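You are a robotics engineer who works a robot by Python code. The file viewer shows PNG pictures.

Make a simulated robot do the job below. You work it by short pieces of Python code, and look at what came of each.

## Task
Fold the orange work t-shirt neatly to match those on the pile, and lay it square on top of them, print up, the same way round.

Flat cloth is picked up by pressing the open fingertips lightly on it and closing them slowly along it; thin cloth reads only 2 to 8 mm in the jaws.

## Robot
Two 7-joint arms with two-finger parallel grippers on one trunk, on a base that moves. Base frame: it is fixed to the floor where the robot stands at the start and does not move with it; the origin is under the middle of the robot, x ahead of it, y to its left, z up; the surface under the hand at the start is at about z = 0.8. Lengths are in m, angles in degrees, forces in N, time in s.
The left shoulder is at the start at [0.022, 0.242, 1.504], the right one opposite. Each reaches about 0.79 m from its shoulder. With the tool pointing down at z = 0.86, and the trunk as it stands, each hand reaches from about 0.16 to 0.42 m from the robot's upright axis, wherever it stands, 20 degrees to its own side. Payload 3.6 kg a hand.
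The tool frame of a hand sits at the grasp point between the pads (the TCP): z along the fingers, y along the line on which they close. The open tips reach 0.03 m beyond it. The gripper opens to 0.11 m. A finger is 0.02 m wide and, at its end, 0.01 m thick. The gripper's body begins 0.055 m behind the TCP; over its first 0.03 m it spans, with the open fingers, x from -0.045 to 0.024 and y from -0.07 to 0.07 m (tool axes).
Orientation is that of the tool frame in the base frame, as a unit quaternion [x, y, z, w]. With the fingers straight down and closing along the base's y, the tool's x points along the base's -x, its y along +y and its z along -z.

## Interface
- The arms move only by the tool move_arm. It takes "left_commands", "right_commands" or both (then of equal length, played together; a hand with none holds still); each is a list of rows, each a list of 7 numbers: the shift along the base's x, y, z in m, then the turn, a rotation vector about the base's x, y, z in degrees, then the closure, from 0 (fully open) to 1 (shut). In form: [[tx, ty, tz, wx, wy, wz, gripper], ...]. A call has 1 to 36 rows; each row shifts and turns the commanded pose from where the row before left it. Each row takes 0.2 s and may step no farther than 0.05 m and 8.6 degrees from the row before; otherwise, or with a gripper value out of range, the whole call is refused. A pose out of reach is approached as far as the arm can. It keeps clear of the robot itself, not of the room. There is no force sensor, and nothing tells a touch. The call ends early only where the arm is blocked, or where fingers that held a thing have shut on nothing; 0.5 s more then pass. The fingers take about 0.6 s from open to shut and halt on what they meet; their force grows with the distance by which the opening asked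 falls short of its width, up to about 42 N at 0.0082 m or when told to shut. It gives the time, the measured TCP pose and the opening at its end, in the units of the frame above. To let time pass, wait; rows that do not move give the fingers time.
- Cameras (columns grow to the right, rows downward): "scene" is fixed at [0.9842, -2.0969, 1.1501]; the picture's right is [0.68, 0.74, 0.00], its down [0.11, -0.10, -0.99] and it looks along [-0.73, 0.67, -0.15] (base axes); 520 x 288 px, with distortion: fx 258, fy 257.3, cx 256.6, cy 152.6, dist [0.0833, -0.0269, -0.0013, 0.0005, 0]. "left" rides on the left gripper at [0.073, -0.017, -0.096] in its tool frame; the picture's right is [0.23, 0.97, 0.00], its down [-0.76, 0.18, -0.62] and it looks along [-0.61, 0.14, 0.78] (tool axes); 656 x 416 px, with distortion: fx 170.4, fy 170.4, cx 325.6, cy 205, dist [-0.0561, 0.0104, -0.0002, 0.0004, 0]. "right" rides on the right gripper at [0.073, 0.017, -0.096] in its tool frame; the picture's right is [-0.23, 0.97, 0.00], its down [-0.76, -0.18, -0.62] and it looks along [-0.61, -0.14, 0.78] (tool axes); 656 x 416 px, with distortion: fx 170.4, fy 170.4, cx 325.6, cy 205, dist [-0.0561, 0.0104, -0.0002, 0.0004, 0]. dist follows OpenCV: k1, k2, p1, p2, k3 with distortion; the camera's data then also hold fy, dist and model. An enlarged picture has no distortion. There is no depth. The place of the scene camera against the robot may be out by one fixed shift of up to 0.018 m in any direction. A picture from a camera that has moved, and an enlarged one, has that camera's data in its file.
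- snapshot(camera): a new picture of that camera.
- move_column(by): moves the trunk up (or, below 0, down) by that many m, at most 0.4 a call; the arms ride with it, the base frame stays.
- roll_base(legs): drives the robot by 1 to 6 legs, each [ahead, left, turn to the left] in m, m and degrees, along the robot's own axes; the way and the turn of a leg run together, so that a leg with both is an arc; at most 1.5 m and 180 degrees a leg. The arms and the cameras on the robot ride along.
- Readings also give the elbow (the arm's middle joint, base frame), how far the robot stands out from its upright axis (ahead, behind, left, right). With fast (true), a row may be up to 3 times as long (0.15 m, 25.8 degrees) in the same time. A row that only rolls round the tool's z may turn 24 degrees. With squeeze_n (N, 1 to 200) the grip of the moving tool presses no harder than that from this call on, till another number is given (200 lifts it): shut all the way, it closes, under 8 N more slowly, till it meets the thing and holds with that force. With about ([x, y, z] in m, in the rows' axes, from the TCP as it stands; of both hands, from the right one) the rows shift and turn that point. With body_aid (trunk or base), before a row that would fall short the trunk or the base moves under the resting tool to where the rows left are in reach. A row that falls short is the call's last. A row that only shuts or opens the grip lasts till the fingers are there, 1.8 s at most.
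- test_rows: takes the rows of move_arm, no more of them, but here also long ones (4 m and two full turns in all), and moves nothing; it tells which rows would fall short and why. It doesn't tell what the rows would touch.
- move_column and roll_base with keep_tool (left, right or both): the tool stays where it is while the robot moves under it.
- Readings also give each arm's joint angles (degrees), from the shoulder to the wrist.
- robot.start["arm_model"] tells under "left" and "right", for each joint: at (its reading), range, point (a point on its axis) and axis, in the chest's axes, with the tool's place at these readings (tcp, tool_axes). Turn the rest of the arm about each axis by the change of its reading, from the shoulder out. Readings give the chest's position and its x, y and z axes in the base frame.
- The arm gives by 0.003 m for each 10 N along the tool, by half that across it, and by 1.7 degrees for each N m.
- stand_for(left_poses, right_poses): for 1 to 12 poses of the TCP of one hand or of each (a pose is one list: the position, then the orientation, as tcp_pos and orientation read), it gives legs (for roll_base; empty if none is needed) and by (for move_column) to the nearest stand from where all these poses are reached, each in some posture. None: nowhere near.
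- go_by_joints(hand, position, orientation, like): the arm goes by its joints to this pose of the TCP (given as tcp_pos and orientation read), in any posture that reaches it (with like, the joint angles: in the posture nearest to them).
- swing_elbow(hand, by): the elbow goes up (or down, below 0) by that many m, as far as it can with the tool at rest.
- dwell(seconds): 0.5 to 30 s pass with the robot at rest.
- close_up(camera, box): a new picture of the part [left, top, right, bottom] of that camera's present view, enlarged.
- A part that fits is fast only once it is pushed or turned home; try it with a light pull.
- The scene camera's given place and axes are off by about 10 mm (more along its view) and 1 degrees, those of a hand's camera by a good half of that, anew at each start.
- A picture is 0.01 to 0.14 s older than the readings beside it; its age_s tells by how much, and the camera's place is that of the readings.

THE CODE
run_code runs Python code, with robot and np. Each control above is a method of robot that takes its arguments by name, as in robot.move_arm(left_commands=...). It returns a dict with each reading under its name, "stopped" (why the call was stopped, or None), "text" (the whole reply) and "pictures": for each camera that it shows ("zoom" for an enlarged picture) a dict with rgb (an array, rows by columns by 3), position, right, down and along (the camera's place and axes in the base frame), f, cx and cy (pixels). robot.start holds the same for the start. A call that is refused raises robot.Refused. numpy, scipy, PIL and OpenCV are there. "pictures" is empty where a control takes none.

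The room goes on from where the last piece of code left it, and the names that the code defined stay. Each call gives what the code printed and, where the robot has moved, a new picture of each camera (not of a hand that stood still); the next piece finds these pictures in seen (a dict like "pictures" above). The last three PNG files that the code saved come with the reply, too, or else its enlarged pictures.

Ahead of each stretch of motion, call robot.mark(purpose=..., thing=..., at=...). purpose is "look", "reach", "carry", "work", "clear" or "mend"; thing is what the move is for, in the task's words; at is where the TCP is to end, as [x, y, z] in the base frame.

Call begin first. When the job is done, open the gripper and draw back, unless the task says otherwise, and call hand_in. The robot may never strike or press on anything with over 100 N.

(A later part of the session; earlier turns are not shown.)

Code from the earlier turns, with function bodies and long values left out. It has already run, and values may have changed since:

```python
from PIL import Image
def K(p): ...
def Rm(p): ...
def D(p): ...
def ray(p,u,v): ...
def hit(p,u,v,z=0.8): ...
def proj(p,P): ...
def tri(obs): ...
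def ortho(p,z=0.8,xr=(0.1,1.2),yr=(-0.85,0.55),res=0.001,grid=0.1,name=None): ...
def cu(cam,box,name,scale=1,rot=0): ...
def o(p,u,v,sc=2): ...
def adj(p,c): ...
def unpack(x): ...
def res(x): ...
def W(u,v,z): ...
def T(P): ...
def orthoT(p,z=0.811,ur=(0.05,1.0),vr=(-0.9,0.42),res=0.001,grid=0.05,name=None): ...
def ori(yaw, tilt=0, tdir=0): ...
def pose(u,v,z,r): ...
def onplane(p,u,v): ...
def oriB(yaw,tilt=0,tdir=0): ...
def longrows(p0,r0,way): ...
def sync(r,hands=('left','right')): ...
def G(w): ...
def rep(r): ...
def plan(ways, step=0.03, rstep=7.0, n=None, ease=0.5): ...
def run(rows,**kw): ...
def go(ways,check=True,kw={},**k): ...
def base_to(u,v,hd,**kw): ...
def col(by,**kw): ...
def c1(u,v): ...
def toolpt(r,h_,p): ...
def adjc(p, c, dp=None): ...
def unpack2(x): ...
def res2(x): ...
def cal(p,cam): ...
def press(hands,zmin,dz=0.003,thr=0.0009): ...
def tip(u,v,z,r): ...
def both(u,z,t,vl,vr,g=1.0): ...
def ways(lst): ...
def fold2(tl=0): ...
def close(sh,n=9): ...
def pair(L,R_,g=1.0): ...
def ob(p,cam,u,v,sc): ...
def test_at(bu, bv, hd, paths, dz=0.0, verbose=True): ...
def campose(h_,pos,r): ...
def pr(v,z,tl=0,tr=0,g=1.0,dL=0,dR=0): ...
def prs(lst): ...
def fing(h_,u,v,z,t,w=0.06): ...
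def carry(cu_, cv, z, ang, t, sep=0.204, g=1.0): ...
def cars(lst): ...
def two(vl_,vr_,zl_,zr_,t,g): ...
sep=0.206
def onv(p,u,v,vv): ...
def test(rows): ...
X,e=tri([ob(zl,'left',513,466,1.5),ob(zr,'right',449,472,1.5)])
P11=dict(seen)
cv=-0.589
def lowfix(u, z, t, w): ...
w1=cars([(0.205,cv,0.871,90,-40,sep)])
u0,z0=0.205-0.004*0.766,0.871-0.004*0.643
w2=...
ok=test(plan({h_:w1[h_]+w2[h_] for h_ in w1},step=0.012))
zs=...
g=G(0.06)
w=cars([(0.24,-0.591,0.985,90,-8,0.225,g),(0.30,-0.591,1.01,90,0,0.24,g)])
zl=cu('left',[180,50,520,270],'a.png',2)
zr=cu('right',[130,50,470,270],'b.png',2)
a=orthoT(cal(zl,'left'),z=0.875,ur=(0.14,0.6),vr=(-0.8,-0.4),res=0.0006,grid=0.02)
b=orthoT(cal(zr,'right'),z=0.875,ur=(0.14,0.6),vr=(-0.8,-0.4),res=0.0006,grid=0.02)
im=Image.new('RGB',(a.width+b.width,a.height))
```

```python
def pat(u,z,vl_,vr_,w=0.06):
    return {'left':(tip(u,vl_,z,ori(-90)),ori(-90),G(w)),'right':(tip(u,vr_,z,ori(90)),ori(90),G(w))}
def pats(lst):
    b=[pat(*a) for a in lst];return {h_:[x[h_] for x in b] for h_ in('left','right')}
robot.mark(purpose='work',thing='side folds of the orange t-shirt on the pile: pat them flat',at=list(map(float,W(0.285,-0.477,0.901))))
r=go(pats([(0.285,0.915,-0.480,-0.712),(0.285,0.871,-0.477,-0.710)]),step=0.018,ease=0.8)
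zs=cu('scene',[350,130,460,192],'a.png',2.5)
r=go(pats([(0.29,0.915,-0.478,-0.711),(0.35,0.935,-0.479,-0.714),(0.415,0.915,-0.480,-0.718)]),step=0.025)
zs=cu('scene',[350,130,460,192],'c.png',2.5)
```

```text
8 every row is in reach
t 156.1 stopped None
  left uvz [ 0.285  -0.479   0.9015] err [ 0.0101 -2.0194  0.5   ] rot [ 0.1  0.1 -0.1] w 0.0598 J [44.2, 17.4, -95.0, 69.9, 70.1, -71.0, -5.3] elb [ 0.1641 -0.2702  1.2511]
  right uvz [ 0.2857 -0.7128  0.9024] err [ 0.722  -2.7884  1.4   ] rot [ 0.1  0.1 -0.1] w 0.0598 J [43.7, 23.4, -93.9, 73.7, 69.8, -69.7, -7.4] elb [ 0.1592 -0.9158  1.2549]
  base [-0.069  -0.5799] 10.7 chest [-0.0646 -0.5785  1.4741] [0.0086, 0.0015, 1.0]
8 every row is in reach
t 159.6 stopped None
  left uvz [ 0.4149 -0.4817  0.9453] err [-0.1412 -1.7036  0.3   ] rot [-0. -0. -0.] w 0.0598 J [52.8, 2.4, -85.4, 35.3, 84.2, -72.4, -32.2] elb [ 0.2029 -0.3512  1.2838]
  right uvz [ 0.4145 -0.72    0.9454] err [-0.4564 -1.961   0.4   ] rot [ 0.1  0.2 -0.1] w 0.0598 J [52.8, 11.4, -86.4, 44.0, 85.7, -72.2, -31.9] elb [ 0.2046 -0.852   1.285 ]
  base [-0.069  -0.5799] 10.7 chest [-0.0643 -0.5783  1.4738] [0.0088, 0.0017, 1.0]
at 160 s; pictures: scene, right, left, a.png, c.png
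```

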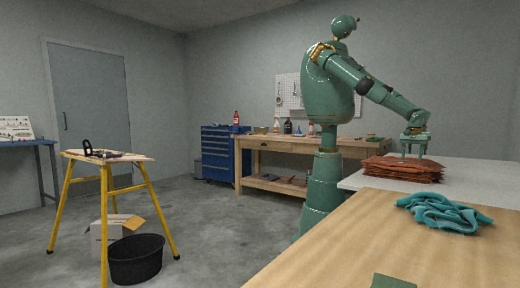

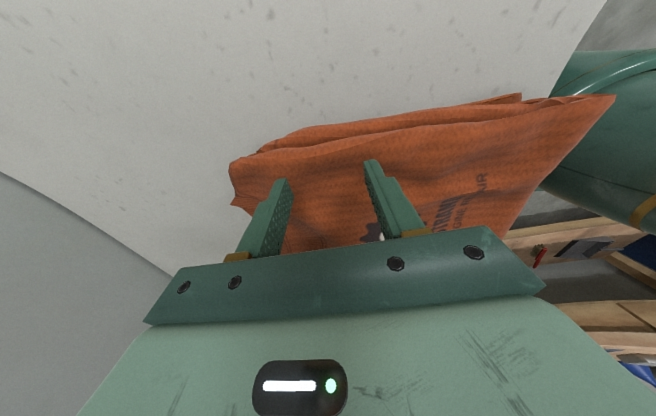

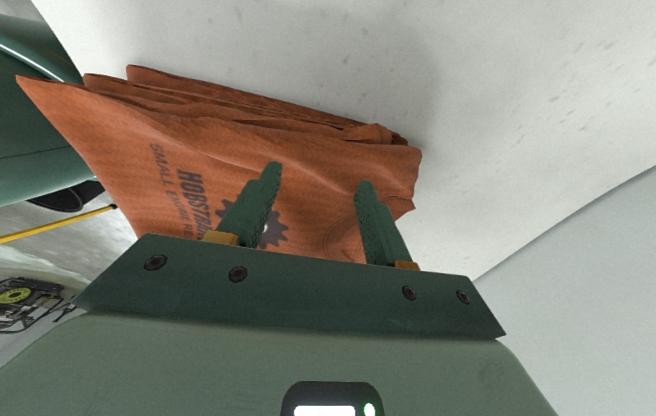

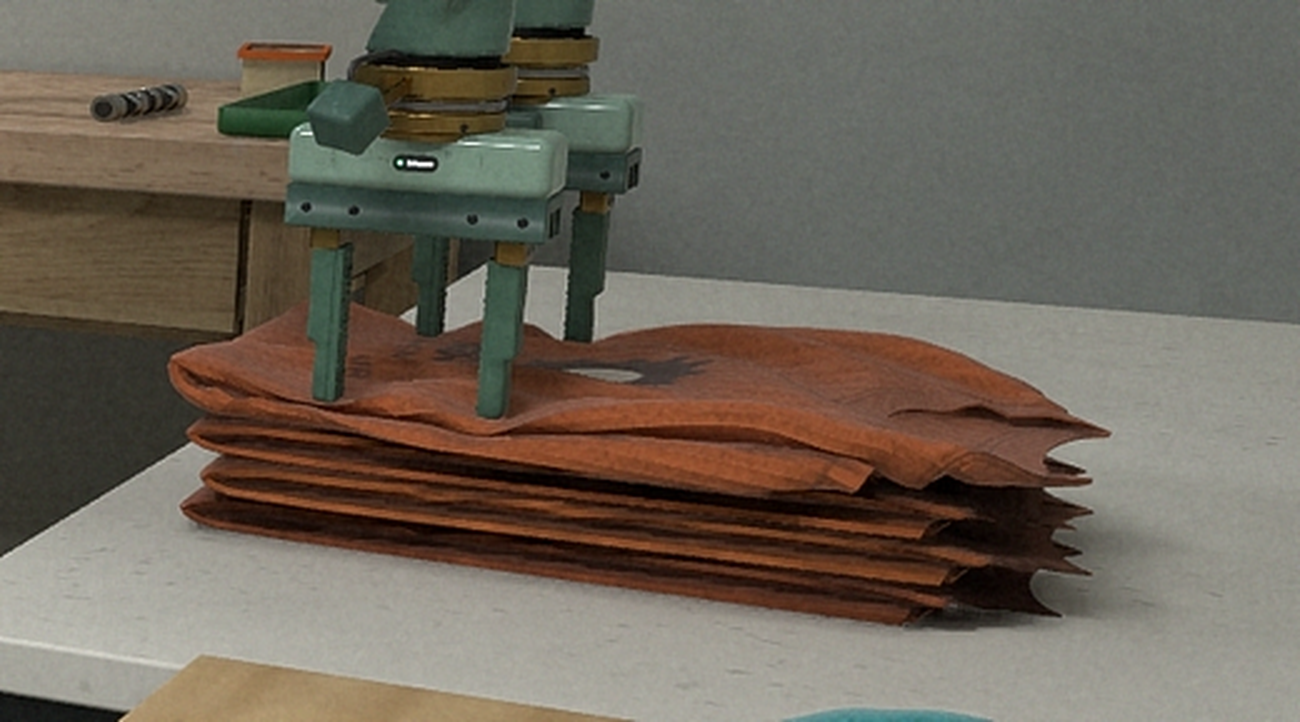

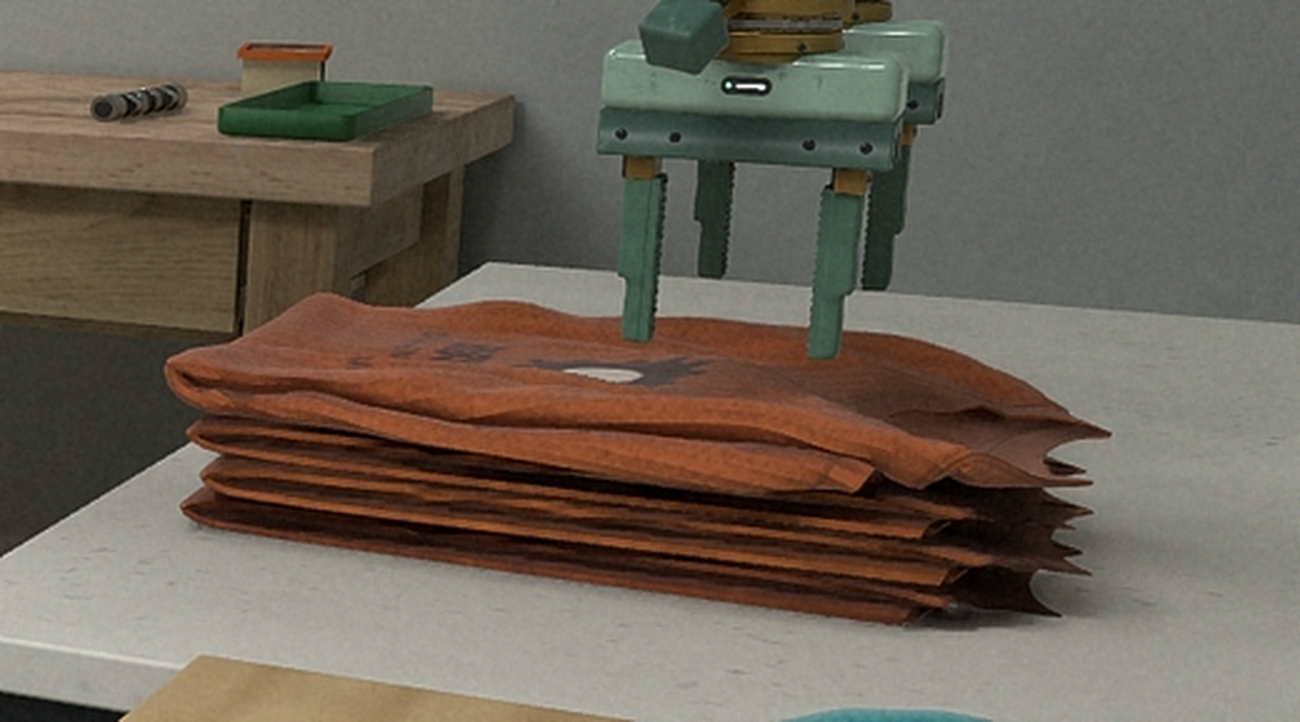

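```python
robot.mark(purpose='work',thing='side folds of the orange t-shirt on the pile: pat them flat',at=list(map(float,W(0.41,-0.477,0.895))))
r=go(pats([(0.41,0.866,-0.477,-0.716)]),step=0.012,ease=0.8)
zs=cu('scene',[350,130,460,192],'a.png',2.5)
```

```text
5 left hand would fall short: row 3, 4, 5 (row 3: the arm is stretched; short by 0.004 m and 0.0 degrees; the last pose is in reach with the trunk moved by -0.1 m; with body_aid the robot looks for a place from which the rows are in reach)
Traceback (most recent call last):
  File "code69", line 3, in <module>
    r=go(pats([(0.41,0.866,-0.477,-0.716)]),step=0.012,ease=0.8)
  File "code12", line 67, in go
    if check and not test(rows): raise RuntimeError('out of reach')
                                 ^^^^^^^^^^^^^^^^^^^^^^^^^^^^^^^^^^
RuntimeError: out of reach
at 160 s; pictures: scene
```

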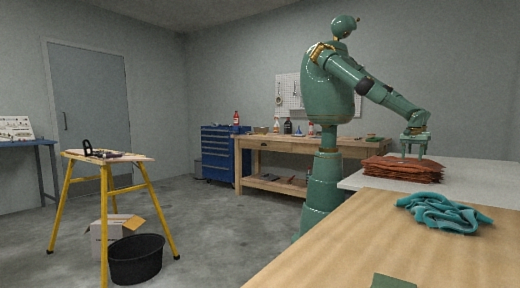

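```python
for uu in (0.38,0.372,0.365):
    rows=plan(pats([(uu+0.003,0.903,-0.478,-0.716),(uu,0.866,-0.476,-0.715)]),step=0.012,ease=0.8);ok=test(rows)
    if ok:break
if ok:
    r=run(rows)
    zs=cu('scene',[350,130,460,192],'a.png',2.5)
```

```text
6 every row is in reach
t 161.2 stopped None
  left uvz [ 0.3798 -0.4781  0.8983] err [-0.17   -2.1214  2.3   ] rot [ 0.  -0.2 -0. ] w 0.0598 J [47.3, 1.5, -86.3, 32.5, 79.4, -65.4, -34.0] elb [ 0.1828 -0.3558  1.2611]
  right uvz [ 0.3795 -0.7171  0.8993] err [-0.5132 -2.0853  3.3   ] rot [ 0.1  0.2 -0.1] w 0.0598 J [47.4, 9.9, -87.3, 41.4, 80.7, -65.6, -33.0] elb [ 0.1856 -0.8443  1.262 ]
  base [-0.069  -0.5799] 10.7 chest [-0.0662 -0.5785  1.474 ] [0.0076, 0.0014, 1.0]
at 161 s; pictures: scene, right, left, a.png
```

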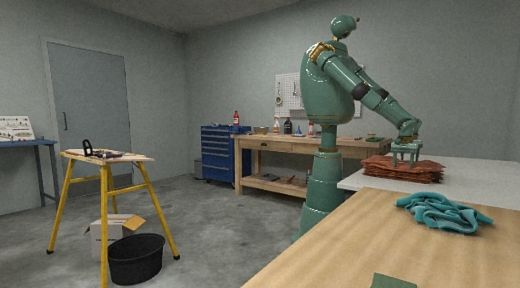

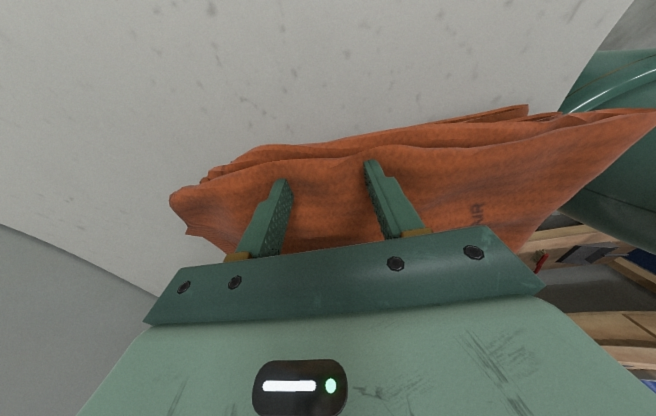

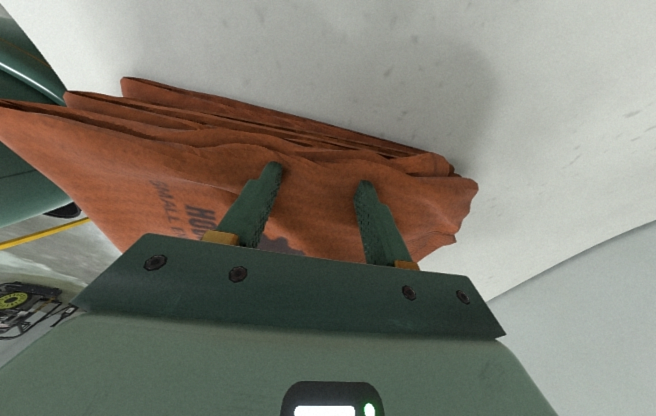

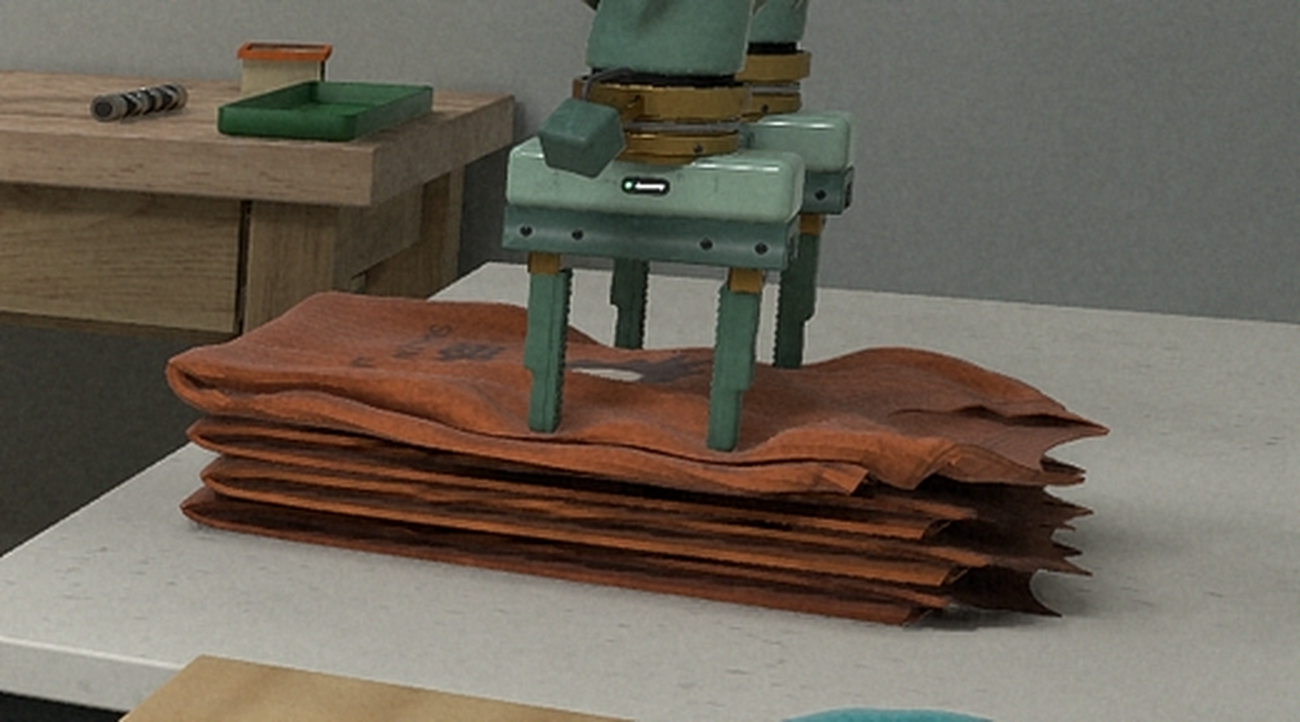

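```python
robot.mark(purpose='clear',thing='orange t-shirt on the pile',at=list(map(float,W(0.33,-0.44,1.12))))
r=go(pats([(0.378,0.925,-0.476,-0.715,0.06),(0.33,1.09,-0.44,-0.745,0.11)]),step=0.03)
zs=cu('scene',[350,130,460,192],'a.png',2.5)
zl=cu('left',[220,70,470,260],'b.png',2);zr=cu('right',[180,70,430,260],'b.png',2)
a=orthoT(cal(zl,'left'),z=0.872,ur=(0.14,0.6),vr=(-0.8,-0.4),res=0.0006,grid=0.02);b=orthoT(cal(zr,'right'),z=0.872,ur=(0.14,0.6),vr=(-0.8,-0.4),res=0.0006,grid=0.02)
im=Image.new('RGB',(a.width+b.width,a.height));im.paste(a,(0,0));im.paste(b,(a.width,0));im.save('c.png')
```

```text
8 every row is in reach
t 163.4 stopped None
  left uvz [ 0.3305 -0.4418  1.1208] err [ 0.4731 -1.8151  0.8   ] rot [ 0.1 -0.1 -0. ] w 0.1102 J [66.7, 33.9, -89.6, 102.3, 97.7, -98.4, 9.7] elb [ 0.2047 -0.186   1.363 ]
  right uvz [ 0.3299 -0.7472  1.1206] err [-0.0699 -2.2347  0.6   ] rot [-0.1  0.1 -0.3] w 0.1102 J [66.8, 39.8, -89.7, 104.6, 97.7, -96.5, 6.5] elb [ 0.1934 -0.9965  1.37  ]
  base [-0.069  -0.5799] 10.7 chest [-0.0638 -0.5783  1.4738] [0.0093, 0.0017, 1.0]
at 163 s; pictures: scene, right, left, a.png, b.png, c.png
```

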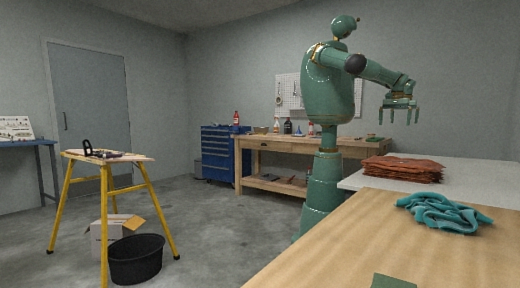

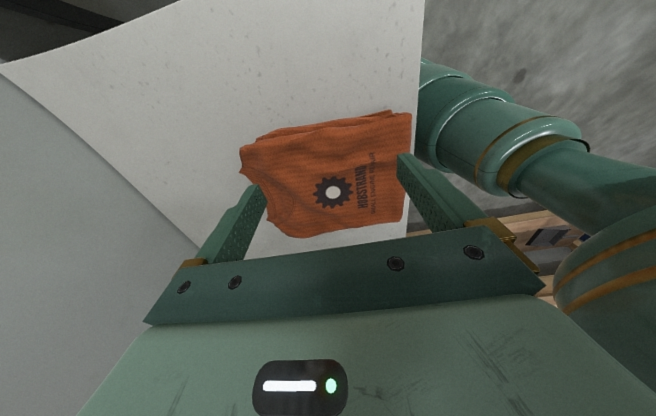

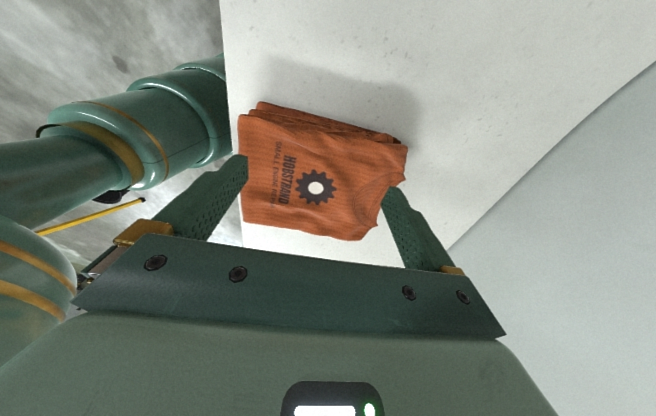

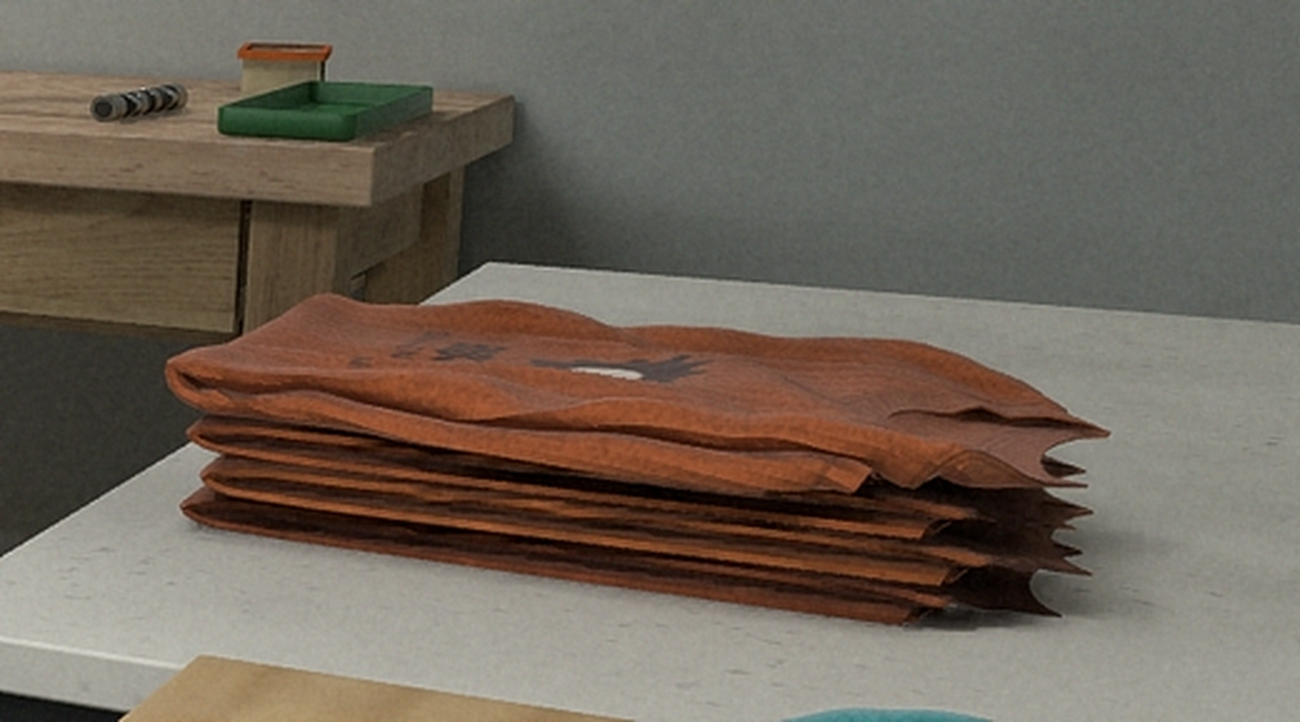

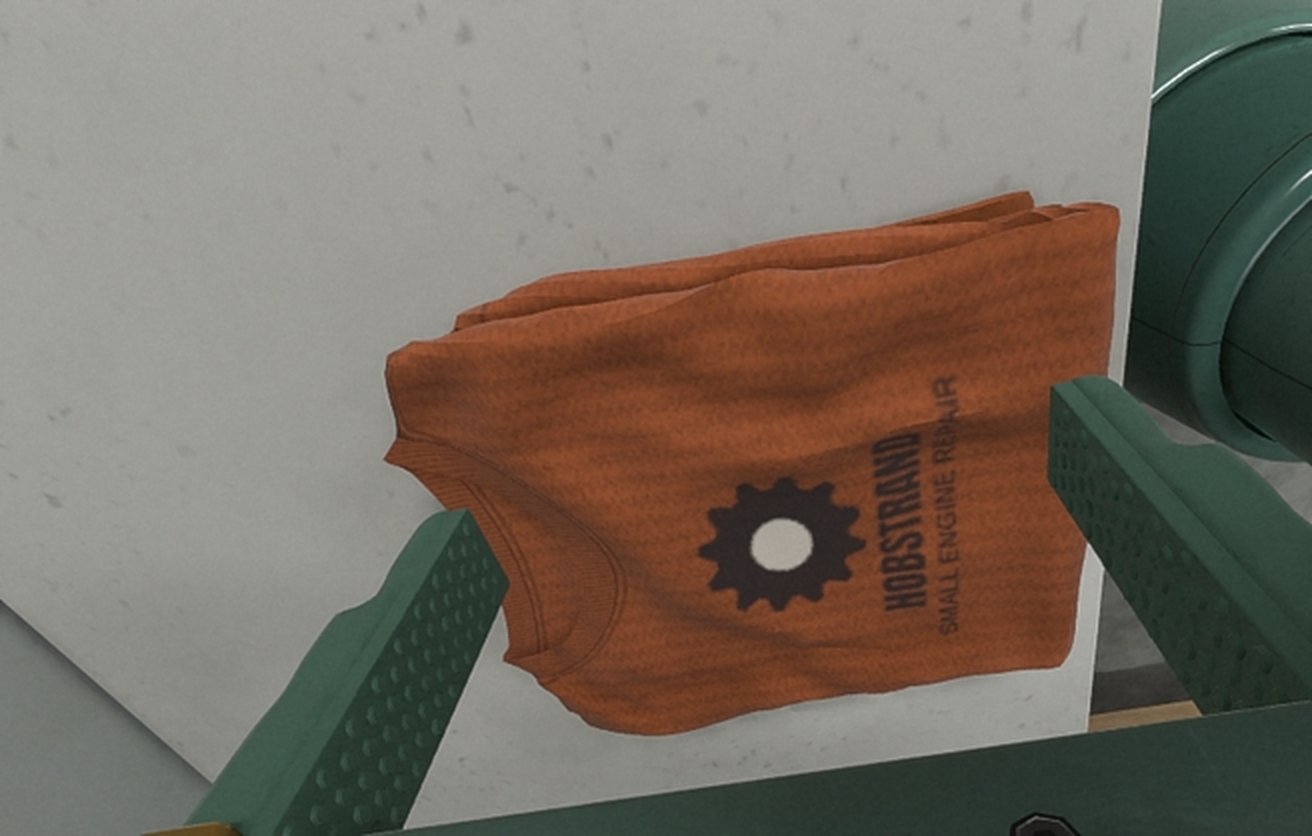

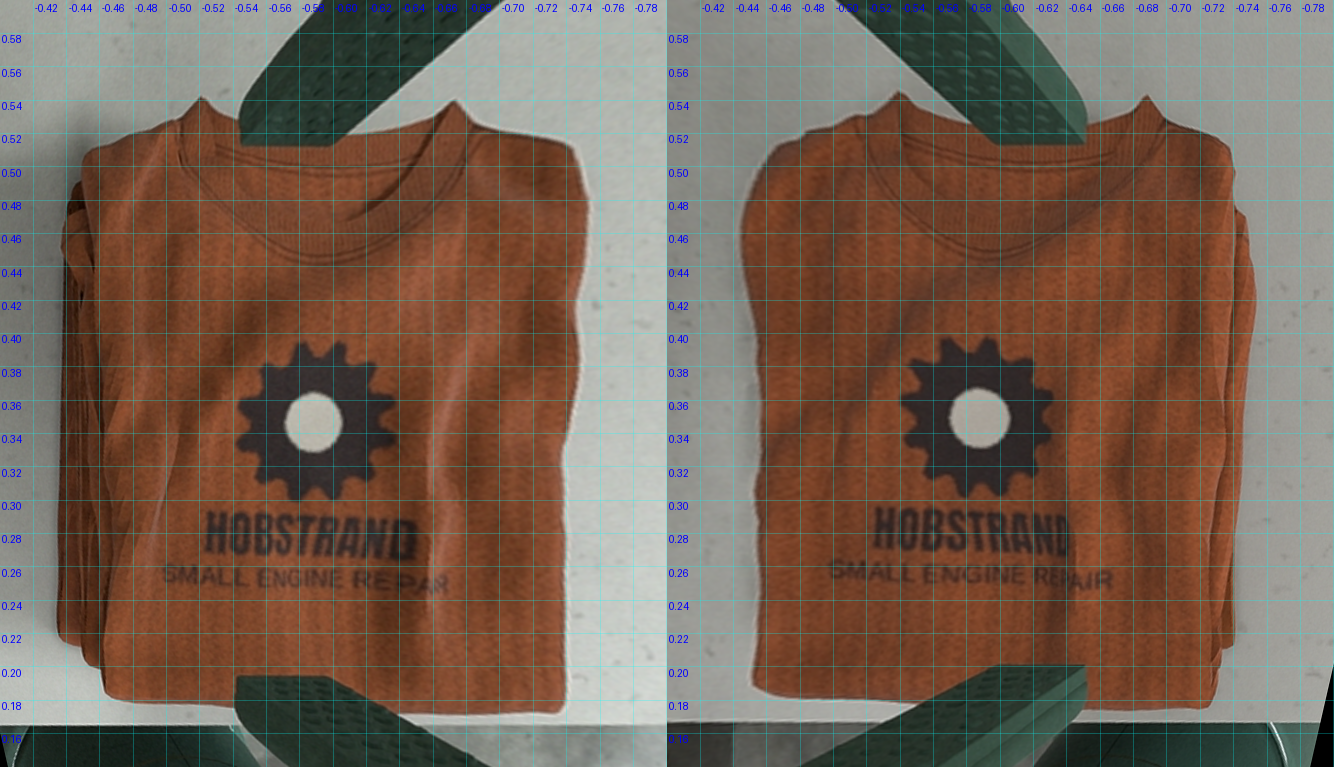

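Request:
hand_in()

```text
Handed in.
```

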